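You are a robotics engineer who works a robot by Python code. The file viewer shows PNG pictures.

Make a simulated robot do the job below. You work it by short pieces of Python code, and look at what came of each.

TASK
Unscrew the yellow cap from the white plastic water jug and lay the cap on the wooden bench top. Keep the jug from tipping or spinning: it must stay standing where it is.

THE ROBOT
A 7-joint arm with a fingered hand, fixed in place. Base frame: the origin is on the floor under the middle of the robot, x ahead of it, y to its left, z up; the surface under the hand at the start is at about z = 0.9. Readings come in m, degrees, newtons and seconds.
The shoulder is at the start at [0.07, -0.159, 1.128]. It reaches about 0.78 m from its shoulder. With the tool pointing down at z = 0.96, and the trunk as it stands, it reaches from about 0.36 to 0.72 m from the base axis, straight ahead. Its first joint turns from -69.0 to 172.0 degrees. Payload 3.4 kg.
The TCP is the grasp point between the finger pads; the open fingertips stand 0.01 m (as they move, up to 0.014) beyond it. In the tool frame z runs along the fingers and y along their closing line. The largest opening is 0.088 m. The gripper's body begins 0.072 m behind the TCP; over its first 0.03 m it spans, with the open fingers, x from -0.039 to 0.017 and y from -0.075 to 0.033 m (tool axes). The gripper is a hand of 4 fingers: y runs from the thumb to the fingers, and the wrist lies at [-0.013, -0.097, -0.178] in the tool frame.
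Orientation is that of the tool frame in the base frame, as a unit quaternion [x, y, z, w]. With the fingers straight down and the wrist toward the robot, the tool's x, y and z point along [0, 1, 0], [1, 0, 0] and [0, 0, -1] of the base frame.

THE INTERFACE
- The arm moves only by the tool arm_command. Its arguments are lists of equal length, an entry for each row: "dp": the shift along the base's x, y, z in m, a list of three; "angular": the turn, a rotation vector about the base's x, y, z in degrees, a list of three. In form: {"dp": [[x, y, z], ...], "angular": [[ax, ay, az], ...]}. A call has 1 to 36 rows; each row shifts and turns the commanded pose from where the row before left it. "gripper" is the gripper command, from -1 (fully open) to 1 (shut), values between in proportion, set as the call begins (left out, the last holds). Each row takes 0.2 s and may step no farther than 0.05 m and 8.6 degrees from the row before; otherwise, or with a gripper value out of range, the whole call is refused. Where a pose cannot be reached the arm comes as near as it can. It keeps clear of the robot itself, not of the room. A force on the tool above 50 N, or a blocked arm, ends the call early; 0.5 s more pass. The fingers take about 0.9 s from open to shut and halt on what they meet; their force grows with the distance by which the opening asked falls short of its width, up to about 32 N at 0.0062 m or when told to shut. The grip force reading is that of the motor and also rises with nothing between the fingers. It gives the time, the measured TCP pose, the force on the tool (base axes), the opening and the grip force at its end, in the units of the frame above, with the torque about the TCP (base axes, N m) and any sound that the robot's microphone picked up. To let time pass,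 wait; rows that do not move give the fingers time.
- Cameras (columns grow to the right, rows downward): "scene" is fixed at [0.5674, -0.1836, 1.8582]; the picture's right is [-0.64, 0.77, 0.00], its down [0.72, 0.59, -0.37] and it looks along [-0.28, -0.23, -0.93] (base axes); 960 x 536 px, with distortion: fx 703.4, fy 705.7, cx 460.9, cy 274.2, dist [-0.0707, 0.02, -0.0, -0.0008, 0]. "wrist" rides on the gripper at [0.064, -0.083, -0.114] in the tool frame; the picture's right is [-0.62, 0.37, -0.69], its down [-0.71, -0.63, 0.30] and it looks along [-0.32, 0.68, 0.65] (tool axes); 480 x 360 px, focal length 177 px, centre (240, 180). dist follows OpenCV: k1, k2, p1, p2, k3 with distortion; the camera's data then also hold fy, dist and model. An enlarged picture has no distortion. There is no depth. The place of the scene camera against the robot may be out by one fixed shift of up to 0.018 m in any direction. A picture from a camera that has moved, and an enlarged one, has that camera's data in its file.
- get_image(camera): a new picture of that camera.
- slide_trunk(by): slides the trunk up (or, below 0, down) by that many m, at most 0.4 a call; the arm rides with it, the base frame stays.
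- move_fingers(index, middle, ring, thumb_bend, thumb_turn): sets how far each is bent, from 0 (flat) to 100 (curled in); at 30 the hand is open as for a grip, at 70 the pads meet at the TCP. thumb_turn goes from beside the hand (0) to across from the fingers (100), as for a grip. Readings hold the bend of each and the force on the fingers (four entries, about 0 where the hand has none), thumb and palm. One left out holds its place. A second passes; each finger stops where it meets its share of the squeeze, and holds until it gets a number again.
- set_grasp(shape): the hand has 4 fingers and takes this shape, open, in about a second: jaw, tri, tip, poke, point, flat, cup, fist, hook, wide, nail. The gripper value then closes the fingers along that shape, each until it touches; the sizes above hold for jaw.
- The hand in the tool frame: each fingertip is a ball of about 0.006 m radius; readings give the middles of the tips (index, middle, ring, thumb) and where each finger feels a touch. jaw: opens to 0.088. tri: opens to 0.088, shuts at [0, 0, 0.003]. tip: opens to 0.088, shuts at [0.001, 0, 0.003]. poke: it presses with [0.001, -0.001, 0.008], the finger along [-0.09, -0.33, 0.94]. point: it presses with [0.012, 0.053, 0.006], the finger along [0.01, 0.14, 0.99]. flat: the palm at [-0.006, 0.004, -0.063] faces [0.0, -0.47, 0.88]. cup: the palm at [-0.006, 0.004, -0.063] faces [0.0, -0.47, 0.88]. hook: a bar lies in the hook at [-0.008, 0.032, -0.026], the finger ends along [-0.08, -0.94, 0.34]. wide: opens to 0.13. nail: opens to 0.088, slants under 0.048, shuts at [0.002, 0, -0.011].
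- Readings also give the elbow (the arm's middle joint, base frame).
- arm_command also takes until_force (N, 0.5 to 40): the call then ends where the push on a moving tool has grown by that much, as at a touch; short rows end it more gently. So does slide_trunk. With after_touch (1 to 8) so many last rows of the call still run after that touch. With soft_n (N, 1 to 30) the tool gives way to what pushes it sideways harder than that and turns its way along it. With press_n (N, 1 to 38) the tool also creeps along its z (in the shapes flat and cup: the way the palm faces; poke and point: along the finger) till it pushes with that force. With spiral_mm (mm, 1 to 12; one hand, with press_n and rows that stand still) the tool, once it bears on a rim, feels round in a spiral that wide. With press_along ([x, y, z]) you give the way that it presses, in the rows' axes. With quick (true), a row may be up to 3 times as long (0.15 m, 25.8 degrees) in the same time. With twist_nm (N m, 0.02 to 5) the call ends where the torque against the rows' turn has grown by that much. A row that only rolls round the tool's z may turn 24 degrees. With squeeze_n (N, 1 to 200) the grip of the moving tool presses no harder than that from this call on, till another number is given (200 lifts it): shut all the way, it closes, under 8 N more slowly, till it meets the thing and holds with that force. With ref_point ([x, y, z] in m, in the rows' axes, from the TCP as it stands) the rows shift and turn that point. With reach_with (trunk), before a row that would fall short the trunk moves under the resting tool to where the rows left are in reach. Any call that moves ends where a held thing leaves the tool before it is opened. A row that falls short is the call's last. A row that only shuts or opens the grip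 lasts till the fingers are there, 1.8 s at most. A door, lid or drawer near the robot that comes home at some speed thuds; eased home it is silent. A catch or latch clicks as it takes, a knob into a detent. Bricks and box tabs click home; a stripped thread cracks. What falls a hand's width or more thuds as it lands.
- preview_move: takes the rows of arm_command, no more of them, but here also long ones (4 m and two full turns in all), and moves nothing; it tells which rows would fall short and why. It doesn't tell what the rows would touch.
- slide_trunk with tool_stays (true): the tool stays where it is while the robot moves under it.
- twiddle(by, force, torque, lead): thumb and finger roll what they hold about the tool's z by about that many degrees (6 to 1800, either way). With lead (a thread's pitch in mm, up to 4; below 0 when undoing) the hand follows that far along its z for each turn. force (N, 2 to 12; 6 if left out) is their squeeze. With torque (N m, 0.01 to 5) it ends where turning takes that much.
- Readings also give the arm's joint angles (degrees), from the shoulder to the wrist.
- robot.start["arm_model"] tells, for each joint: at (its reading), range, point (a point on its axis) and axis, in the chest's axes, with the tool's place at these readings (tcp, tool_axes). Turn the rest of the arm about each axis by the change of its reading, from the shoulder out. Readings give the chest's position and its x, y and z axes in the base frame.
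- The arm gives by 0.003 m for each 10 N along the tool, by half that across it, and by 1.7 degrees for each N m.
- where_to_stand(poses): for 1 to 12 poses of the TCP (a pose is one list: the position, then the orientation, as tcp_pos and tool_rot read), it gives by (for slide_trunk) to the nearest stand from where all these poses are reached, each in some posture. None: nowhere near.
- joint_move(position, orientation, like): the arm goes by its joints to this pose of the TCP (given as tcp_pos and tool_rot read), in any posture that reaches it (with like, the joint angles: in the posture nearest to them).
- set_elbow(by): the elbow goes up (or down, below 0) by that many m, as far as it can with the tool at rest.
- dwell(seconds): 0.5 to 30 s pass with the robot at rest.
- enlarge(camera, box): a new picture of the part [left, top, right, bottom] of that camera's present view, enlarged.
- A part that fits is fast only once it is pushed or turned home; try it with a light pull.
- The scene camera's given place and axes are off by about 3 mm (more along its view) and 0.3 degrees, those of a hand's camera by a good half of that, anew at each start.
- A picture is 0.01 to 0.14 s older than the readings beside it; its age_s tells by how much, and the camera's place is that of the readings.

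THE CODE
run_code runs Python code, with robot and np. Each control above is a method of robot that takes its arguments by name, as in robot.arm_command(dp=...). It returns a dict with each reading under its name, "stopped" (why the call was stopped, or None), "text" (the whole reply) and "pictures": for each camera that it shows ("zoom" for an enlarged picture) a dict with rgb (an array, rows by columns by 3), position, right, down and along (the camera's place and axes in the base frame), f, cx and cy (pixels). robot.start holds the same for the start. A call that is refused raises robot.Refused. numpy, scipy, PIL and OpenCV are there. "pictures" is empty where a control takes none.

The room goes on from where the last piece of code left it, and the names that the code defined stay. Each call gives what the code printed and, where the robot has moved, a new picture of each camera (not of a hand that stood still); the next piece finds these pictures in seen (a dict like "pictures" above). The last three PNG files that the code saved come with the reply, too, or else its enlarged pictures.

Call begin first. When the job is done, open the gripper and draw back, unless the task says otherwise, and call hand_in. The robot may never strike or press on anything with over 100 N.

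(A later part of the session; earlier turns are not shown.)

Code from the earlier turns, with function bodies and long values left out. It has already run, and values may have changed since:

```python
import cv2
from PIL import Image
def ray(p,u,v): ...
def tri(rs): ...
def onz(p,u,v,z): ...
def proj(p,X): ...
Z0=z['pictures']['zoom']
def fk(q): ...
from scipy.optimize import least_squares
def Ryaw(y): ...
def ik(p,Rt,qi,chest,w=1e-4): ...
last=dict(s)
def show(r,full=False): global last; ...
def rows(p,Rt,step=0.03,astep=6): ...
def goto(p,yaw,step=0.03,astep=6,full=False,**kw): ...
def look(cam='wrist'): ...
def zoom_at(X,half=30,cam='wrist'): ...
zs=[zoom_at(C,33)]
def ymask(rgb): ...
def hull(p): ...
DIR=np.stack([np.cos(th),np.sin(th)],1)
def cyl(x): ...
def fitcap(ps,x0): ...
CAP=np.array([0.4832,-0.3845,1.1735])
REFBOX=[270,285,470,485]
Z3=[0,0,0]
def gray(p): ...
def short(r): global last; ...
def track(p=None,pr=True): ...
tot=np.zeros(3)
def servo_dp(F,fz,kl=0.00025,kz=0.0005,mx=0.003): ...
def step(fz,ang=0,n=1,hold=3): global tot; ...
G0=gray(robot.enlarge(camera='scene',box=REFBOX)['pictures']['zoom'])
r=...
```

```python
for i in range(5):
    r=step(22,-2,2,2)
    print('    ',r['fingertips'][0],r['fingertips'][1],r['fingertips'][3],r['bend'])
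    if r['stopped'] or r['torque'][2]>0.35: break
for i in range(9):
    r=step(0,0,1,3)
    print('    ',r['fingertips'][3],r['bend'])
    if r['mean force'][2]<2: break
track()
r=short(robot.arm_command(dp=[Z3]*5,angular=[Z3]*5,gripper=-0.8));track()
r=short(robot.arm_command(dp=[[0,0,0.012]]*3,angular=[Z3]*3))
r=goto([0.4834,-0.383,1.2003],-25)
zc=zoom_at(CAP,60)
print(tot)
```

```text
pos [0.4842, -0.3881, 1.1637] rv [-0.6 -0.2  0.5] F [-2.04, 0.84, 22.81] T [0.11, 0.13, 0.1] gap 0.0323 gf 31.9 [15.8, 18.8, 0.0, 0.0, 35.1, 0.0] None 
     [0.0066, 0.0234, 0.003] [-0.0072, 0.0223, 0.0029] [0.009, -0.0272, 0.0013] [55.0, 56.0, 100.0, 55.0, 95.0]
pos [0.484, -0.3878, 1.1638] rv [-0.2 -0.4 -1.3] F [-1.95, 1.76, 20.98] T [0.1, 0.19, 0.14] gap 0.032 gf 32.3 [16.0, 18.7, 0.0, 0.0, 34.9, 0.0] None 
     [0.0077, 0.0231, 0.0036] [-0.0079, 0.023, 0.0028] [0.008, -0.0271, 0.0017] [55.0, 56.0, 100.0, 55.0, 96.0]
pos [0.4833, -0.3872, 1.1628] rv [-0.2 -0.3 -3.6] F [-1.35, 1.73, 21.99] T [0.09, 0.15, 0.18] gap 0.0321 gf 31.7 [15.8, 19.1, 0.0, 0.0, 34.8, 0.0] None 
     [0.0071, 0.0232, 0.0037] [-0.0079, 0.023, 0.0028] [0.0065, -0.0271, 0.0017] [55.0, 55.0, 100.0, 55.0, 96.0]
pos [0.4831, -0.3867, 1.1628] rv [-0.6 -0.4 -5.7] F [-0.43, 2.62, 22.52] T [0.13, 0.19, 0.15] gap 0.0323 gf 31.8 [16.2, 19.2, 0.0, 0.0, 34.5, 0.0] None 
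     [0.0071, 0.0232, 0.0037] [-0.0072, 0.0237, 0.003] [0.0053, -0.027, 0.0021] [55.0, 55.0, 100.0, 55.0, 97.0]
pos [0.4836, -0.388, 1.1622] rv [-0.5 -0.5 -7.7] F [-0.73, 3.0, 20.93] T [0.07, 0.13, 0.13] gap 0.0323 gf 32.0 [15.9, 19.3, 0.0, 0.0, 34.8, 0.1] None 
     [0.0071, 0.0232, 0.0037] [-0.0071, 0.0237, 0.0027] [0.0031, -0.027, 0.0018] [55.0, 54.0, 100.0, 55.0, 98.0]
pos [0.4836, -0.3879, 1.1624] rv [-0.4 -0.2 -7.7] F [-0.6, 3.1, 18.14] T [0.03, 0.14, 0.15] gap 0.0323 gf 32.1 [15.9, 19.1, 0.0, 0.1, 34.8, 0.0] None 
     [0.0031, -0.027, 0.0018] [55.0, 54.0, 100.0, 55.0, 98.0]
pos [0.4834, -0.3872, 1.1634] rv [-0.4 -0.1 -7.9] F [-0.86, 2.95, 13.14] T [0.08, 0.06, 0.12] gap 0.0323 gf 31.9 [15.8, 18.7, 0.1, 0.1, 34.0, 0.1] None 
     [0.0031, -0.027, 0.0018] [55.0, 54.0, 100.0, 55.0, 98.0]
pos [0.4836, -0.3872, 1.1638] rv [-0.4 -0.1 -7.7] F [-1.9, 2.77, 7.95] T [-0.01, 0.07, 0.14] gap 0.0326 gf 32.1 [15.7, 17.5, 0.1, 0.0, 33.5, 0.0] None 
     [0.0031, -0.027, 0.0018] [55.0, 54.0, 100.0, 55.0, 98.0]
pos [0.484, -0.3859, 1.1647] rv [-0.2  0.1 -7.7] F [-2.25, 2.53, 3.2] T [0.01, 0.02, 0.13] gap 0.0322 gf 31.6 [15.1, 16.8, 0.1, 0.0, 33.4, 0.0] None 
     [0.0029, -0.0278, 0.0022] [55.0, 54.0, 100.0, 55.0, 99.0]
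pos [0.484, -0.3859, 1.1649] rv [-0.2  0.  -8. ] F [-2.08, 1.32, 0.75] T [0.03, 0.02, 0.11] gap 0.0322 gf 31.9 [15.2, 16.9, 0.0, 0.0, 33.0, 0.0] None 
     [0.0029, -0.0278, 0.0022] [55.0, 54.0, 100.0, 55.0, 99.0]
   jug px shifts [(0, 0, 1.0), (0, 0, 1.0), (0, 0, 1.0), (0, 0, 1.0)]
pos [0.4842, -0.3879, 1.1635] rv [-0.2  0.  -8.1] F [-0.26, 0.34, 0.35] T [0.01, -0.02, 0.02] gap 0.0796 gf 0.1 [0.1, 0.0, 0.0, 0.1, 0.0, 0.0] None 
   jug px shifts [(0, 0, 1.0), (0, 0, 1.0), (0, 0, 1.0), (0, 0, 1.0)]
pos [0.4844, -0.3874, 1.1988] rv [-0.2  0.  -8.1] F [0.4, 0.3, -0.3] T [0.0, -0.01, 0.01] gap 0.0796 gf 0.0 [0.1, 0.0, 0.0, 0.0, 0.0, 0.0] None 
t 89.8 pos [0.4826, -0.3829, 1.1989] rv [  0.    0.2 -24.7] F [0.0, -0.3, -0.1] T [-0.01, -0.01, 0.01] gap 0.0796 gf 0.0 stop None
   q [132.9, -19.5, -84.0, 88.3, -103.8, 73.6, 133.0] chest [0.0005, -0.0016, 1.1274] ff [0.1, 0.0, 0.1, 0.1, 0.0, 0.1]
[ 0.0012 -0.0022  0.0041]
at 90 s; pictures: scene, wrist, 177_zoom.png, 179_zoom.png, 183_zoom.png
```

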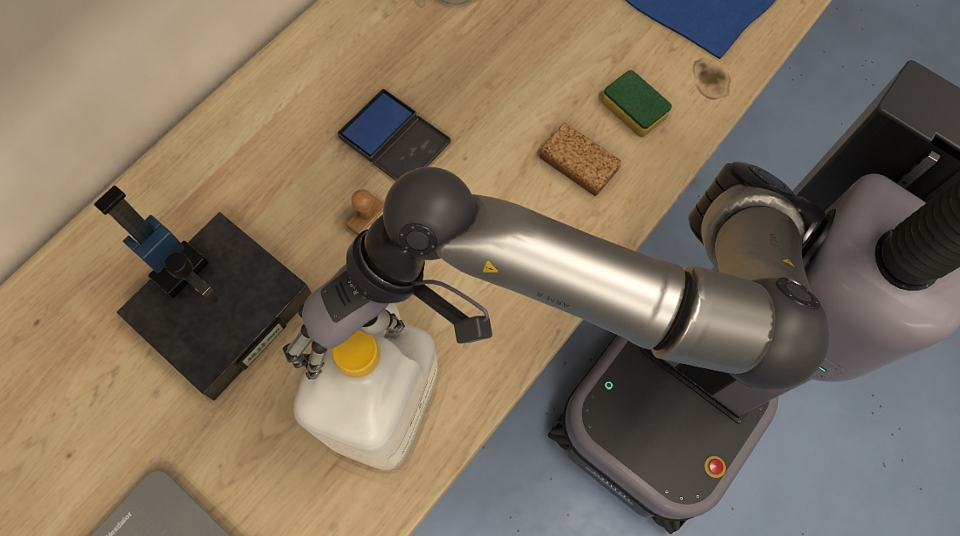

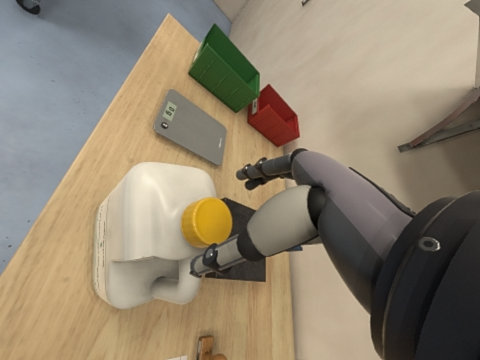

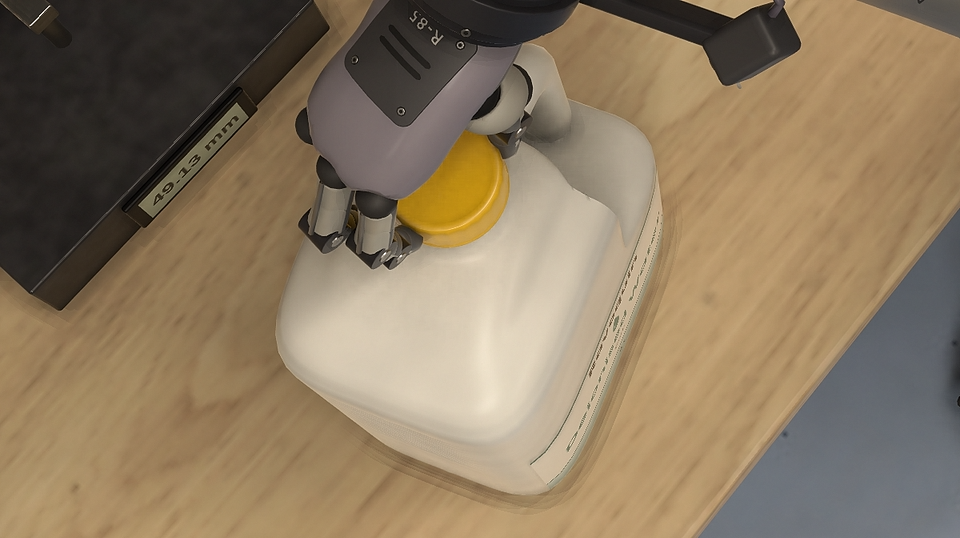

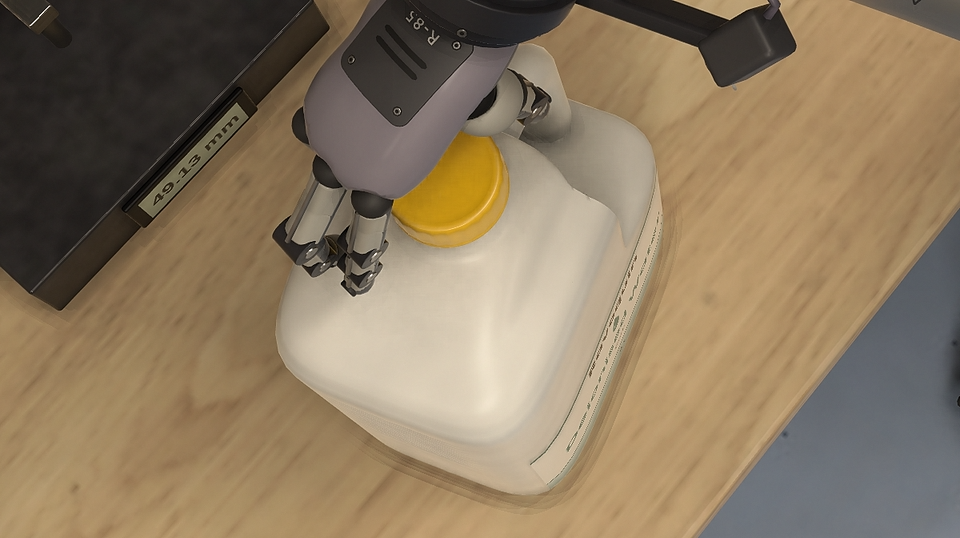

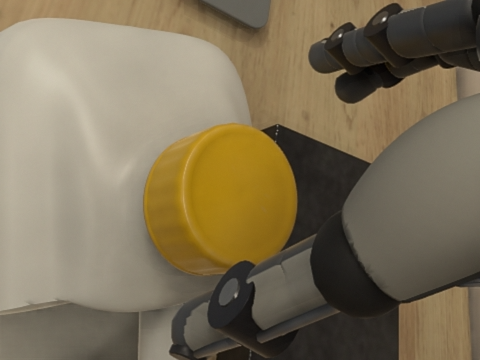

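```python
def rect(p,c,half=0.026,n=260):
    g=np.linspace(-half,half,n)
    XX,YY=np.meshgrid(g,-g)
    P=np.c_[c[0]+XX.ravel(),c[1]+YY.ravel(),np.full(n*n,c[2])]
    uv=proj(p,P).astype(np.float32)
    return cv2.remap(np.ascontiguousarray(p['rgb']),uv[:,0].reshape(n,n),uv[:,1].reshape(n,n),cv2.INTER_CUBIC)
def boost(im):
    g=im.astype(np.float32).sum(2)/3
    h=cv2.GaussianBlur(g,(0,0),1.3)/cv2.GaussianBlur(g,(0,0),12)-1
    return np.clip(128+h*3500,0,255).astype(np.uint8)
def fitxy(p,c0=CAP):
    H=(hull(p)@DIR.T).max(0)+0.5
    f=lambda x:(proj(p,cyl([x[0],x[1],c0[2],0.0235,0.0232]))@DIR.T).max(0)-H
    r=least_squares(f,c0[:2],loss='soft_l1');return np.r_[r.x,c0[2]]
ims=[]
for p in [zs[1],zs[3],zs[4],zc]:
    c=fitxy(p);print(c)
    ims.append(boost(rect(p,c)))
z0c=fitxy(Z0);zn=robot.enlarge(camera='scene',box=[325,325,385,385])['pictures']['zoom'];znc=fitxy(zn);print(z0c,znc)
ims+= [boost(rect(Z0,z0c)),boost(rect(zn,znc))]
Image.fromarray(np.vstack([np.hstack(ims[:3]),np.hstack(ims[3:])])).resize((1170,780)).save('a.png')
```

```text
[ 0.4824 -0.3855  1.1735]
[ 0.4832 -0.3842  1.1735]
[ 0.4838 -0.3844  1.1735]
[ 0.4803 -0.3864  1.1735]
[ 0.4928 -0.3851  1.1735] [ 0.4909 -0.386   1.1735]
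at 90 s; pictures: a.png
```

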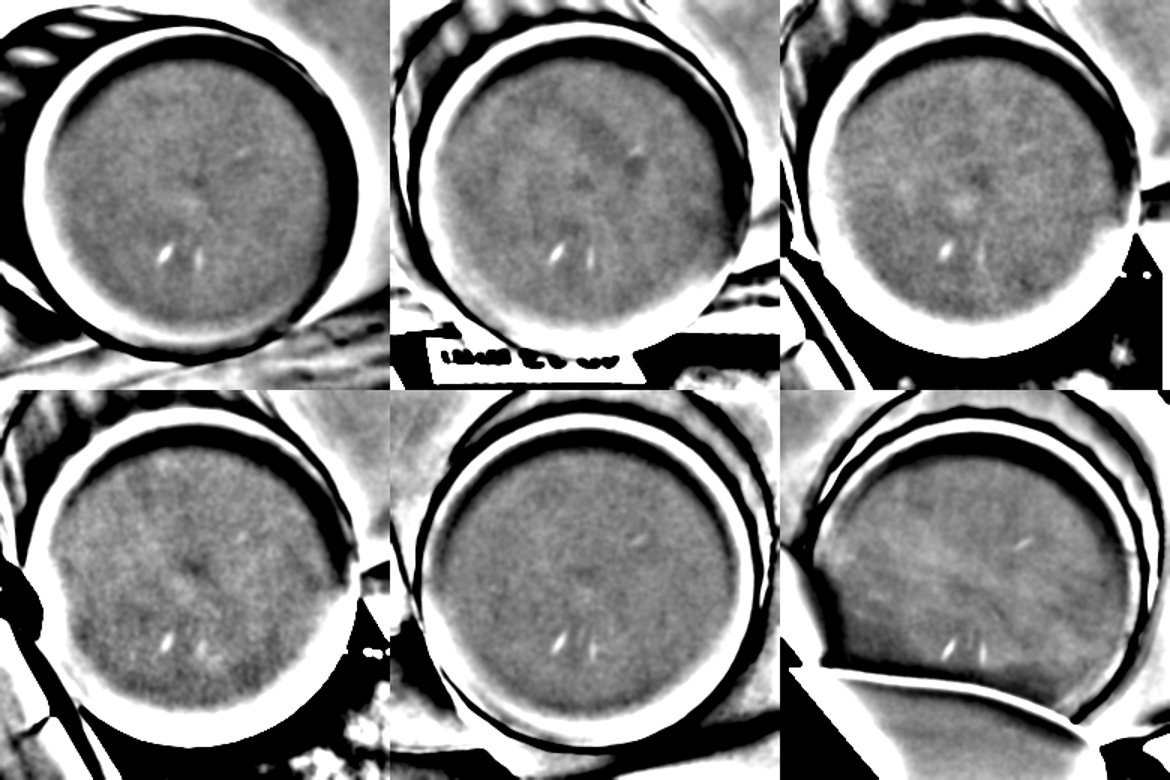

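```python
ims=[]
for fn,off in [('066_zoom.png',(0,0)),('068_zoom.png',(-3,-7)),('075_zoom.png',(-3,-7)),('079_zoom.png',(-3,-7)),('094_zoom.png',(2,-7)),('149_zoom.png',(2,-7))]:
    p=dict(Z0);p['rgb']=np.array(Image.open(fn).convert('RGB'))
    u,v=proj(Z0,z0c)[0];c=onz(Z0,u+off[0],v+off[1],z0c[2])
    im=rect(p,c)
    g=im.astype(np.float32).sum(2)/3
    m=(ymask(im)).astype(np.float32);m=cv2.erode(m,np.ones((7,7)))
    yy,xx=np.mgrid[:260,:260];m*=np.hypot(xx-130,yy-130)<95
    h=(cv2.GaussianBlur(g*m,(0,0),1.3)/(cv2.GaussianBlur(m,(0,0),1.3)+1e-6))/(cv2.GaussianBlur(g*m,(0,0),6)/(cv2.GaussianBlur(m,(0,0),6)+1e-6)+1e-6)-1
    ims.append((np.clip(128+h*5000,0,255)*m).astype(np.uint8))
Image.fromarray(np.vstack([np.hstack(ims[:3]),np.hstack(ims[3:])])).resize((1170,780)).save('a.png')
```

```text
Traceback (most recent call last):
  File "code22", line 4, in <module>
    p=dict(Z0);p['rgb']=np.array(Image.open(fn).convert('RGB'))
                                 ~~~~~~~~~~^^^^
FileNotFoundError: [Errno 2] No such file or directory: '066_zoom.png'
at 90 s; pictures: none, as the robot has not moved
```

```python
import os
print(os.getcwd());print(sorted(os.listdir('.'))[:60])
```

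```text
/workdir/runs/start0
['.link', '.mark', '.new', '.shown', 'a.png', 'now.json', 'pics', 'printed.txt']
at 90 s; pictures: none, as the robot has not moved
```

```python
ims=[]
for fn,off in [('066_zoom.png',(0,0)),('068_zoom.png',(-3,-7)),('075_zoom.png',(-3,-7)),('079_zoom.png',(-3,-7)),('094_zoom.png',(2,-7)),('149_zoom.png',(2,-7))]:
    p=dict(Z0);p['rgb']=np.array(Image.open('pics/'+fn).convert('RGB'))
    u,v=proj(Z0,z0c)[0];c=onz(Z0,u+off[0],v+off[1],z0c[2])
    im=rect(p,c)
    g=im.astype(np.float32).sum(2)/3
    m=(ymask(im)).astype(np.float32);m=cv2.erode(m,np.ones((7,7)))
    yy,xx=np.mgrid[:260,:260];m*=np.hypot(xx-130,yy-130)<95
    h=(cv2.GaussianBlur(g*m,(0,0),1.3)/(cv2.GaussianBlur(m,(0,0),1.3)+1e-6))/(cv2.GaussianBlur(g*m,(0,0),6)/(cv2.GaussianBlur(m,(0,0),6)+1e-6)+1e-6)-1
    ims.append((np.clip(128+h*5000,0,255)*m).astype(np.uint8))
Image.fromarray(np.vstack([np.hstack(ims[:3]),np.hstack(ims[3:])])).resize((1170,780)).save('a.png')
```

```text
at 90 s; pictures: a.png
```

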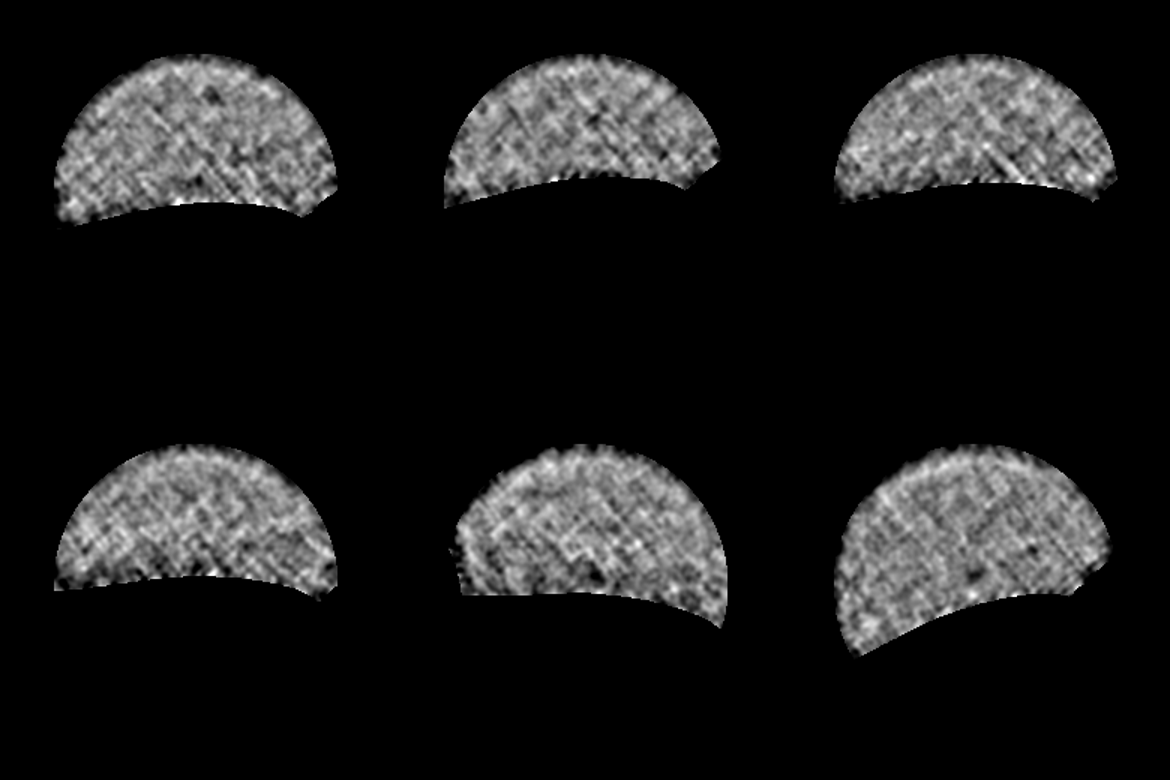

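```python
CAP=np.array([0.4810,-0.3867,1.1735])
def settle(p,yaw,n=3,tol=0.0008):
    for i in range(n):
        r=goto(p,yaw,step=0.008,astep=4)
        if np.linalg.norm(np.array(r['tcp_pos'])-p)<tol: break
    return r
def tips(r): print('    ',r['fingertips'][0],r['fingertips'][1],r['fingertips'][3],r['bend'])
goto([CAP[0],CAP[1],1.19],-15)
r=settle(np.array([CAP[0],CAP[1],1.1645]),-15)
r=short(robot.arm_command(dp=[Z3]*4,angular=[Z3]*4,gripper=1,squeeze_n=8));tips(r)
r=short(robot.arm_command(dp=[Z3]*5,angular=[Z3]*5,gripper=1,squeeze_n=200));tips(r)
r=short(robot.dwell(seconds=1.5));tips(r);track()
for i in range(3):
    r=short(robot.arm_command(dp=[Z3]*4,angular=[[0,0,1]]*2+[Z3]*2));tips(r)
    if track(pr=False)>2 or r['torque'][2]<-0.33: break
```

```text
t 90.9 pos [0.481, -0.386, 1.1897] rv [ -0.3   0.  -15.4] F [-0.4, -0.2, -0.1] T [0.0, -0.01, -0.02] gap 0.0796 gf 0.0 stop None
   q [134.7, -16.7, -81.2, 88.7, -101.7, 75.1, 121.8] chest [0.0005, -0.0015, 1.1274] ff [0.0, 0.1, 0.0, 0.0, 0.0, 0.0]
t 92.1 pos [0.4799, -0.3879, 1.1641] rv [  0.5   0.  -14.9] F [0.2, 0.2, -0.4] T [-0.01, -0.03, -0.02] gap 0.0796 gf 0.1 stop None
   q [133.6, -16.8, -79.4, 92.1, -99.4, 73.1, 118.7] chest [0.0006, -0.0017, 1.1274] ff [0.0, 0.0, 0.1, 0.1, 0.0, 0.0]
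t 92.7 pos [0.4815, -0.3873, 1.1649] rv [ -0.2   0.1 -15. ] F [0.2, 0.2, 0.1] T [0.0, -0.01, 0.0] gap 0.0796 gf 0.0 stop None
   q [133.5, -17.3, -79.5, 92.2, -99.5, 72.8, 118.7] chest [0.0006, -0.0014, 1.1274] ff [0.1, 0.1, 0.1, 0.0, 0.1, 0.0]
t 93.0 pos [0.4816, -0.3875, 1.1649] rv [ -0.2   0.1 -15. ] F [0.2, -0.1, 0.6] T [0.0, 0.0, -0.01] gap 0.0796 gf 0.0 stop None
   q [133.4, -17.3, -79.5, 92.2, -99.5, 72.8, 118.8] chest [0.0006, -0.0017, 1.1274] ff [0.1, 0.0, 0.0, 0.0, 0.0, 0.1]
pos [0.4826, -0.3874, 1.165] rv [ -0.2   0.1 -15. ] F [0.11, -0.09, -0.11] T [0.0, 0.01, -0.01] gap 0.0439 gf 8.1 [1.0, 0.8, 0.0, 0.0, 1.6, 0.0] None 
     [0.0069, 0.0267, 0.0038] [-0.0067, 0.0264, 0.0026] [-0.0001, -0.0283, 0.0019] [51.0, 51.0, 95.0, 49.0, 100.0]
pos [0.4819, -0.3865, 1.1657] rv [ -0.2   0.1 -14.8] F [0.07, 0.9, 0.13] T [0.03, 0.05, 0.04] gap 0.0333 gf 32.2 [15.5, 15.9, 0.0, 0.0, 31.0, 0.1] None 
     [0.0076, 0.0257, 0.0034] [-0.0068, 0.026, 0.003] [-0.0006, -0.0258, 0.0029] [53.0, 52.0, 100.0, 55.0, 100.0]
pos [0.4819, -0.3865, 1.1657] rv [ -0.2   0.1 -15. ] F [-0.15, 1.46, -0.03] T [0.01, 0.02, 0.03] gap 0.0333 gf 32.0 [15.7, 15.8, 0.0, 0.0, 31.2, 0.0] None 
     [0.0076, 0.0257, 0.0034] [-0.0068, 0.026, 0.003] [-0.0006, -0.0258, 0.0029] [53.0, 52.0, 100.0, 55.0, 100.0]
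   jug px shifts [(0, 0, 1.0), (0, 0, 1.0), (0, 0, 0.99), (0, 0, 1.0)]
pos [0.4818, -0.3868, 1.1656] rv [  0.1   0.1 -13. ] F [-0.19, 0.52, -0.01] T [-0.01, 0.04, -0.09] gap 0.0333 gf 32.0 [15.8, 16.0, 0.0, 0.0, 31.3, 0.0] None 
     [0.0076, 0.0257, 0.0034] [-0.0068, 0.026, 0.003] [0.0014, -0.0259, 0.0027] [53.0, 52.0, 100.0, 55.0, 100.0]
pos [0.4817, -0.3867, 1.1654] rv [ -0.1   0.1 -11.4] F [0.65, -1.91, 2.25] T [0.03, 0.04, -0.13] gap 0.0332 gf 31.8 [16.4, 16.4, 0.0, 0.0, 31.5, 0.0] None 
     [0.006, 0.0252, 0.0031] [-0.0079, 0.026, 0.003] [0.0019, -0.0262, 0.0039] [53.0, 52.0, 100.0, 55.0, 99.0]
pos [0.4814, -0.3866, 1.1657] rv [ 0.1  0.2 -9.5] F [-0.4, -3.19, 1.11] T [-0.03, 0.01, -0.39] gap 0.0323 gf 32.5 [14.5, 16.3, 0.0, 0.0, 31.6, 0.0] None 
     [0.0083, 0.0249, 0.0035] [-0.0073, 0.0244, 0.0033] [0.0028, -0.026, 0.0028] [53.0, 53.0, 100.0, 55.0, 99.0]
at 101 s; pictures: scene, wrist, 195_zoom.png, 197_zoom.png, 199_zoom.png
```

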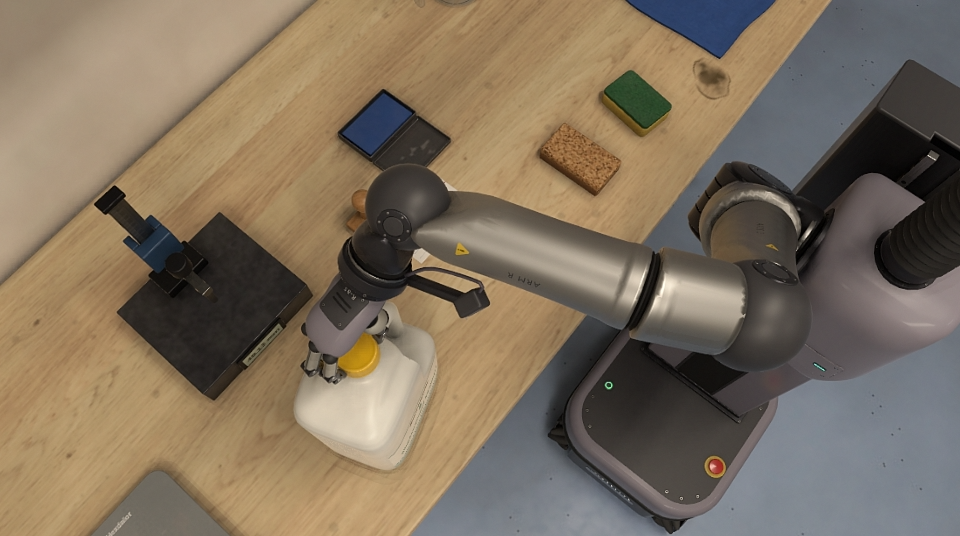

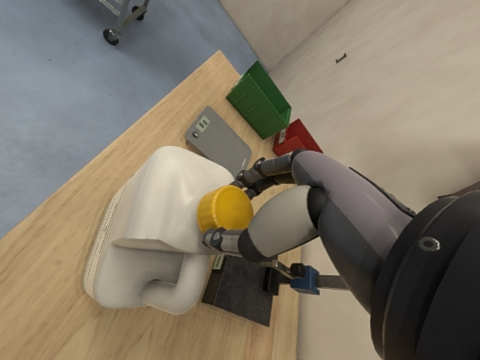

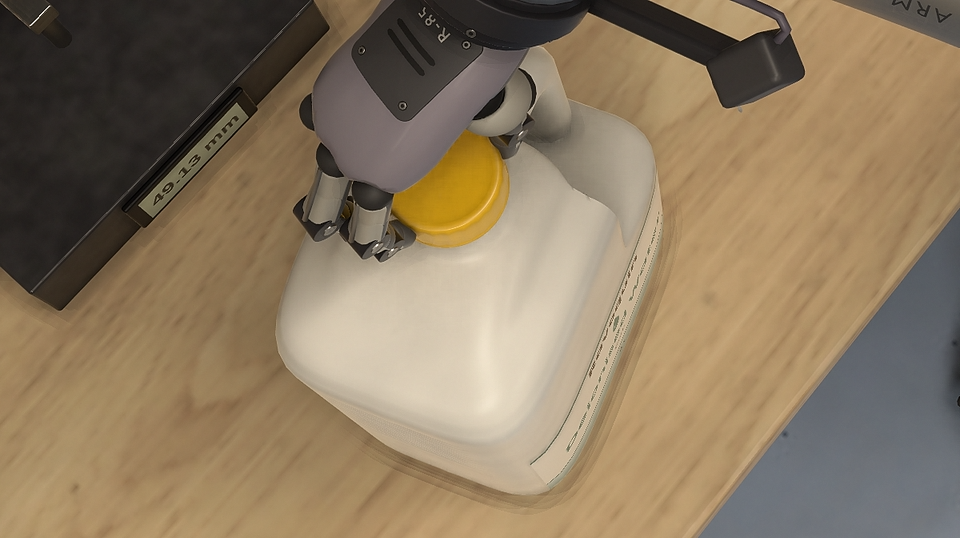

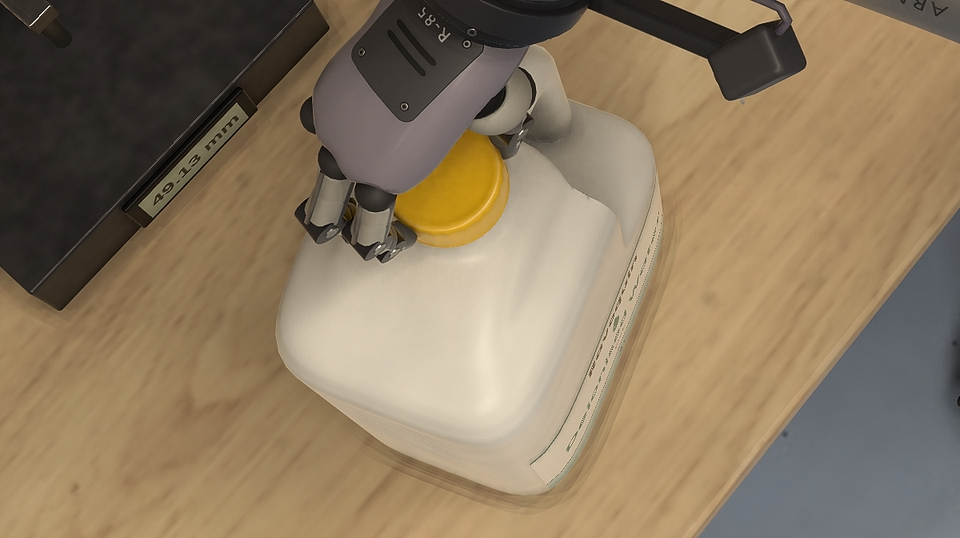

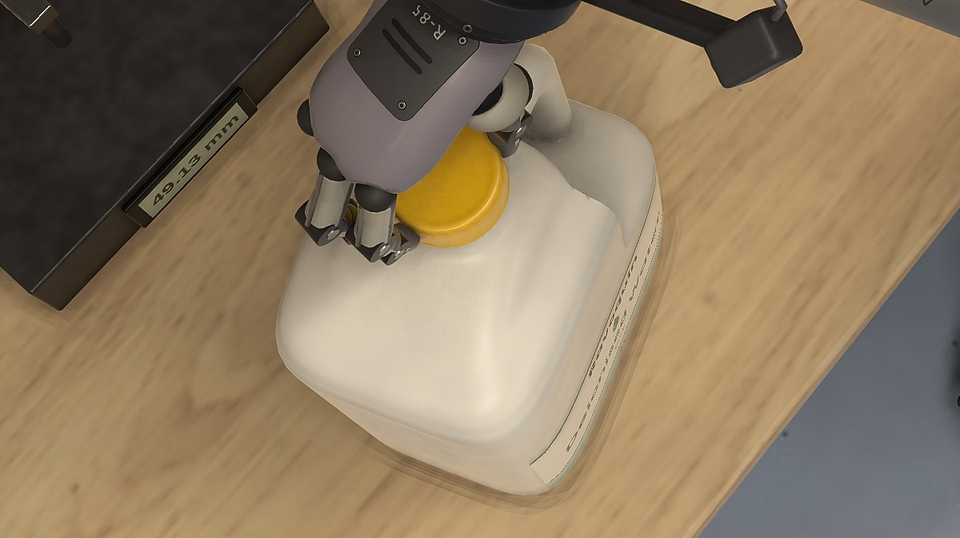

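```python
tot=np.zeros(3)
for i in range(7):
    r=step(14);tips(r)
    F=np.array(r['mean force'])
    if track(pr=False)>2 or r['stopped'] or (abs(F[2]-14)<1.5 and np.hypot(*F[:2])<1.0): break
track();print(tot)
```

```text
pos [0.4813, -0.3866, 1.1652] rv [ 0.   0.  -9.3] F [-0.24, -2.23, 5.39] T [-0.01, 0.04, -0.38] gap 0.0325 gf 31.9 [15.1, 16.8, 0.0, 0.0, 33.3, 0.1] None 
     [0.0083, 0.0249, 0.0035] [-0.0073, 0.0244, 0.0033] [0.0021, -0.0262, 0.0034] [52.0, 53.0, 100.0, 55.0, 99.0]
pos [0.4812, -0.3868, 1.1641] rv [ 0.  -0.2 -9.7] F [0.51, -0.74, 9.27] T [-0.01, 0.05, -0.46] gap 0.0326 gf 31.7 [14.8, 17.1, 0.0, 0.1, 33.8, 0.0] None 
     [0.0083, 0.0249, 0.0035] [-0.0073, 0.0244, 0.0033] [0.0021, -0.0262, 0.0034] [53.0, 53.0, 100.0, 55.0, 99.0]
pos [0.4811, -0.3864, 1.1637] rv [-0.2 -0.4 -9.8] F [1.25, -0.7, 13.41] T [0.04, 0.04, -0.48] gap 0.0326 gf 31.9 [15.1, 18.4, 0.0, 0.0, 34.2, 0.0] None 
     [0.0083, 0.0249, 0.0035] [-0.0078, 0.0256, 0.0026] [0.0008, -0.0256, 0.0026] [52.0, 53.0, 100.0, 55.0, 100.0]
pos [0.4811, -0.3864, 1.1637] rv [-0.2 -0.4 -9.8] F [1.06, 0.15, 13.65] T [0.04, 0.04, -0.51] gap 0.0326 gf 32.1 [14.8, 18.3, 0.0, 0.1, 34.2, 0.0] None 
     [0.0083, 0.0249, 0.0035] [-0.0078, 0.0256, 0.0026] [0.0008, -0.0256, 0.0026] [52.0, 53.0, 100.0, 55.0, 100.0]
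pos [0.4826, -0.3863, 1.1643] rv [-0.2 -0.5 -9.8] F [0.73, 0.46, 12.89] T [-0.02, 0.02, -0.55] gap 0.0336 gf 31.6 [14.2, 17.4, 0.1, 0.1, 33.8, 0.1] None 
     [0.0083, 0.0249, 0.0035] [-0.0082, 0.0244, 0.0031] [-0.0001, -0.0259, 0.0019] [53.0, 53.0, 100.0, 55.0, 100.0]
   jug px shifts [(0, 0, 1.0), (0, 0, 1.0), (0, 0, 1.0), (0, 0, 1.0)]
[ 0.0005 -0.0017 -0.0088]
at 106 s; pictures: scene, wrist, 208_zoom.png, 210_zoom.png, 211_zoom.png
```

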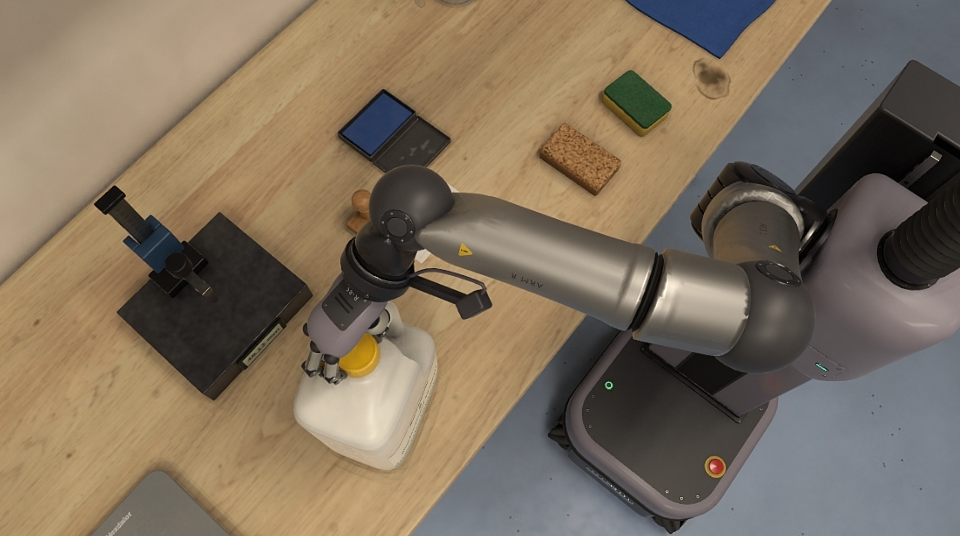

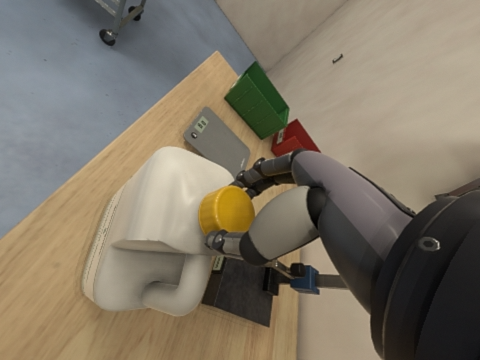

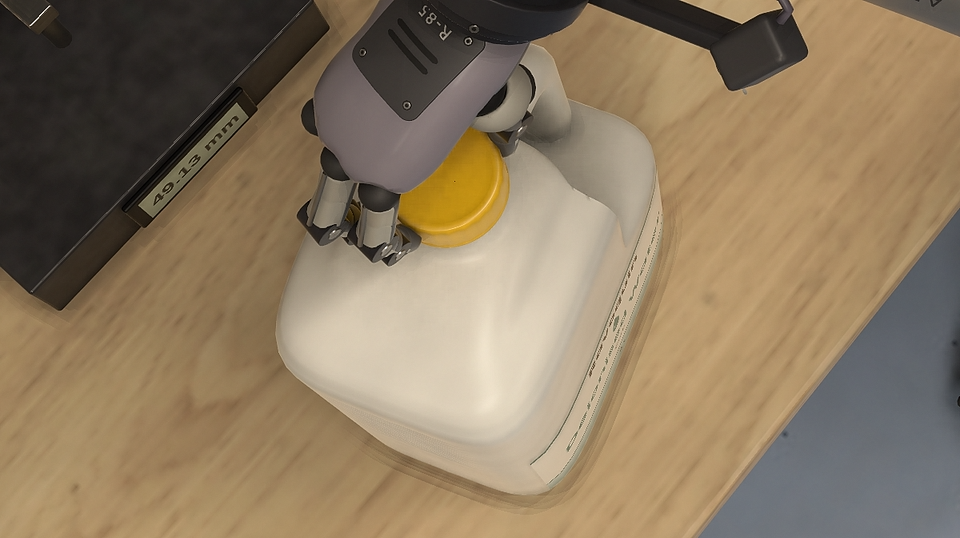

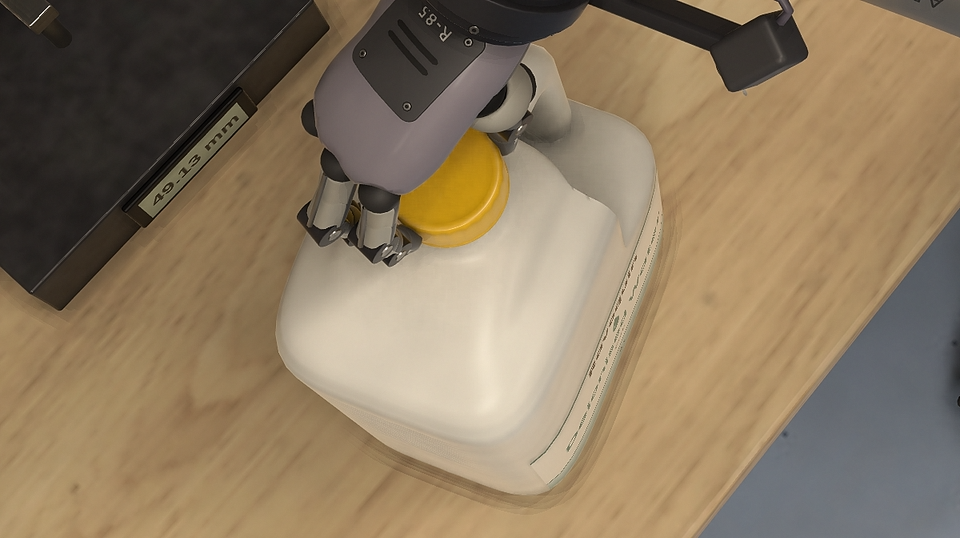

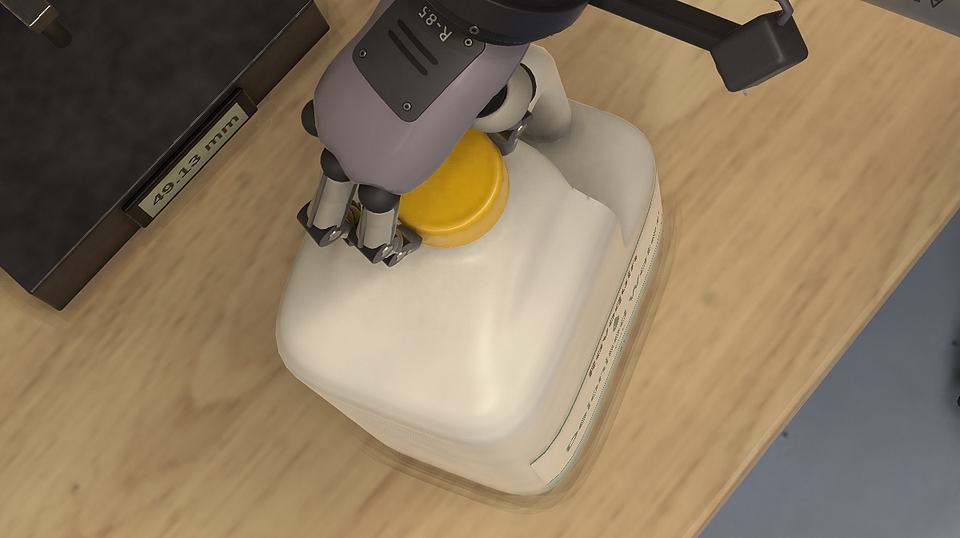

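```python
def trim(fz,n=3,tol=1.5,tz=2.5):
    for i in range(n):
        F=np.array(last.get('mean force',last['force']))
        if abs(F[2]-fz)<tz and np.hypot(*F[:2])<tol: break
        print('trim ',end='');r=step(fz)
def roll(a,n=1,hold=3):
    r=short(robot.arm_command(dp=[Z3]*(n+hold),angular=[[0,0,a/n]]*n+[Z3]*hold));tips(r);return r
trim(20,4);tips(last)
if track()<=2:
  for i in range(8):
    r=roll(1.5)
    if track(pr=False)>2 or r['stopped'] or r['fingertips'][3][0]>0.009 or r['tcp_pos'][2]<1.159: break
    trim(20,2)
track();print(tot)
```

```text
trim pos [0.4819, -0.3881, 1.1633] rv [-0.2 -0.6 -9.5] F [0.38, -0.45, 17.57] T [0.04, 0.01, -0.13] gap 0.0336 gf 31.6 [16.4, 17.0, 0.1, 0.0, 32.9, 0.0] None 
     [0.0083, 0.0249, 0.0035] [-0.0082, 0.0244, 0.0031] [0.003, -0.0262, 0.0025] [53.0, 53.0, 100.0, 55.0, 99.0]
   jug px shifts [(0, 0, 1.0), (0, 0, 1.0), (0, 0, 1.0), (0, 0, 1.0)]
pos [0.4819, -0.3885, 1.1633] rv [-0.2 -0.7 -7.7] F [1.11, -3.05, 18.19] T [0.02, 0.02, -0.21] gap 0.0336 gf 31.7 [17.1, 16.8, 0.0, 0.0, 33.1, 0.0] None 
     [0.0083, 0.0249, 0.0035] [-0.0082, 0.0244, 0.0031] [0.0038, -0.0261, 0.0018] [53.0, 53.0, 100.0, 55.0, 98.0]
trim pos [0.4812, -0.3879, 1.1625] rv [-0.2 -0.7 -7.7] F [0.17, -2.23, 19.12] T [0.01, 0.02, -0.22] gap 0.0336 gf 31.7 [16.9, 16.5, 0.1, 0.0, 33.7, 0.1] None 
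trim pos [0.4812, -0.388, 1.1625] rv [-0.2 -0.7 -7.5] F [0.55, -1.01, 19.12] T [0.06, -0.02, -0.16] gap 0.0336 gf 32.7 [17.3, 16.5, 0.0, 0.0, 33.5, 0.0] None 
pos [0.4813, -0.3883, 1.1625] rv [-0.4 -0.7 -6.3] F [0.52, -1.01, 19.14] T [0.05, 0.03, -0.24] gap 0.0328 gf 32.1 [17.1, 16.4, 0.0, 0.0, 33.6, 0.0] None 
     [0.0083, 0.0249, 0.0035] [-0.0082, 0.0244, 0.0031] [0.0048, -0.0259, 0.002] [53.0, 53.0, 100.0, 55.0, 97.0]
pos [0.483, -0.3889, 1.1626] rv [-0.2 -1.1 -4.8] F [-0.16, -2.6, 18.81] T [0.07, 0.04, -0.24] gap 0.033 gf 32.2 [17.0, 16.4, 0.0, 0.0, 34.0, 0.0] None 
     [0.0083, 0.0249, 0.0035] [-0.0082, 0.0253, 0.0015] [0.0058, -0.0254, 0.0017] [53.0, 54.0, 100.0, 55.0, 97.0]
trim pos [0.483, -0.3889, 1.1625] rv [-0.2 -1.1 -4.8] F [-0.55, -1.88, 19.4] T [0.08, 0.05, -0.22] gap 0.0331 gf 32.3 [17.2, 16.6, 0.1, 0.0, 34.2, 0.0] None 
trim pos [0.4829, -0.389, 1.1625] rv [-0.2 -1.1 -4.8] F [0.2, -1.58, 20.37] T [0.1, 0.04, -0.24] gap 0.0331 gf 32.2 [17.7, 16.8, 0.0, 0.0, 34.2, 0.1] None 
pos [0.4829, -0.3892, 1.1623] rv [-0.4 -0.9 -3.6] F [0.82, -2.1, 22.04] T [0.08, 0.08, -0.28] gap 0.0331 gf 32.0 [18.0, 16.7, 0.0, 0.0, 34.3, 0.1] None 
     [0.0083, 0.0249, 0.0035] [-0.0082, 0.0237, 0.0022] [0.0071, -0.0265, 0.0026] [52.0, 54.0, 100.0, 55.0, 96.0]
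trim pos [0.483, -0.3894, 1.1624] rv [-0.4 -0.9 -3.6] F [-0.22, -0.75, 20.3] T [0.07, 0.04, -0.27] gap 0.0328 gf 31.6 [17.5, 16.4, 0.0, 0.0, 34.9, 0.2] None 
pos [0.4827, -0.3895, 1.1633] rv [-0.3 -0.8 -1.9] F [-1.11, -1.15, 20.08] T [0.09, 0.03, -0.28] gap 0.033 gf 32.1 [17.3, 16.4, 0.0, 0.1, 34.9, 0.1] None 
     [0.0083, 0.0249, 0.0035] [-0.0082, 0.0237, 0.0022] [0.0079, -0.0263, 0.002] [53.0, 54.0, 100.0, 55.0, 96.0]
trim pos [0.4826, -0.3895, 1.1633] rv [-0.3 -0.8 -1.9] F [0.55, -1.49, 20.4] T [0.08, 0.02, -0.3] gap 0.033 gf 32.6 [17.8, 16.9, 0.0, 0.1, 34.3, 0.0] None 
trim pos [0.4826, -0.3895, 1.1633] rv [-0.2 -0.9 -1.9] F [1.12, -1.2, 20.56] T [0.06, 0.04, -0.23] gap 0.033 gf 31.8 [17.8, 17.0, 0.0, 0.0, 34.3, 0.0] None 
pos [0.4826, -0.3899, 1.1633] rv [-0.5 -0.6 -0.3] F [1.06, -1.23, 19.46] T [0.04, 0.02, -0.36] gap 0.033 gf 32.2 [18.2, 16.6, 0.1, 0.0, 34.1, 0.0] None 
     [0.0066, 0.0248, 0.0031] [-0.0082, 0.0237, 0.0022] [0.0091, -0.0257, 0.0022] [52.0, 55.0, 100.0, 55.0, 95.0]
   jug px shifts [(0, 0, 1.0), (0, 0, 0.99), (0, 0, 0.98), (0, 0, 1.0)]
[ 0.0009 -0.0052 -0.0128]
at 119 s; pictures: scene, wrist, 229_zoom.png, 233_zoom.png, 234_zoom.png
```

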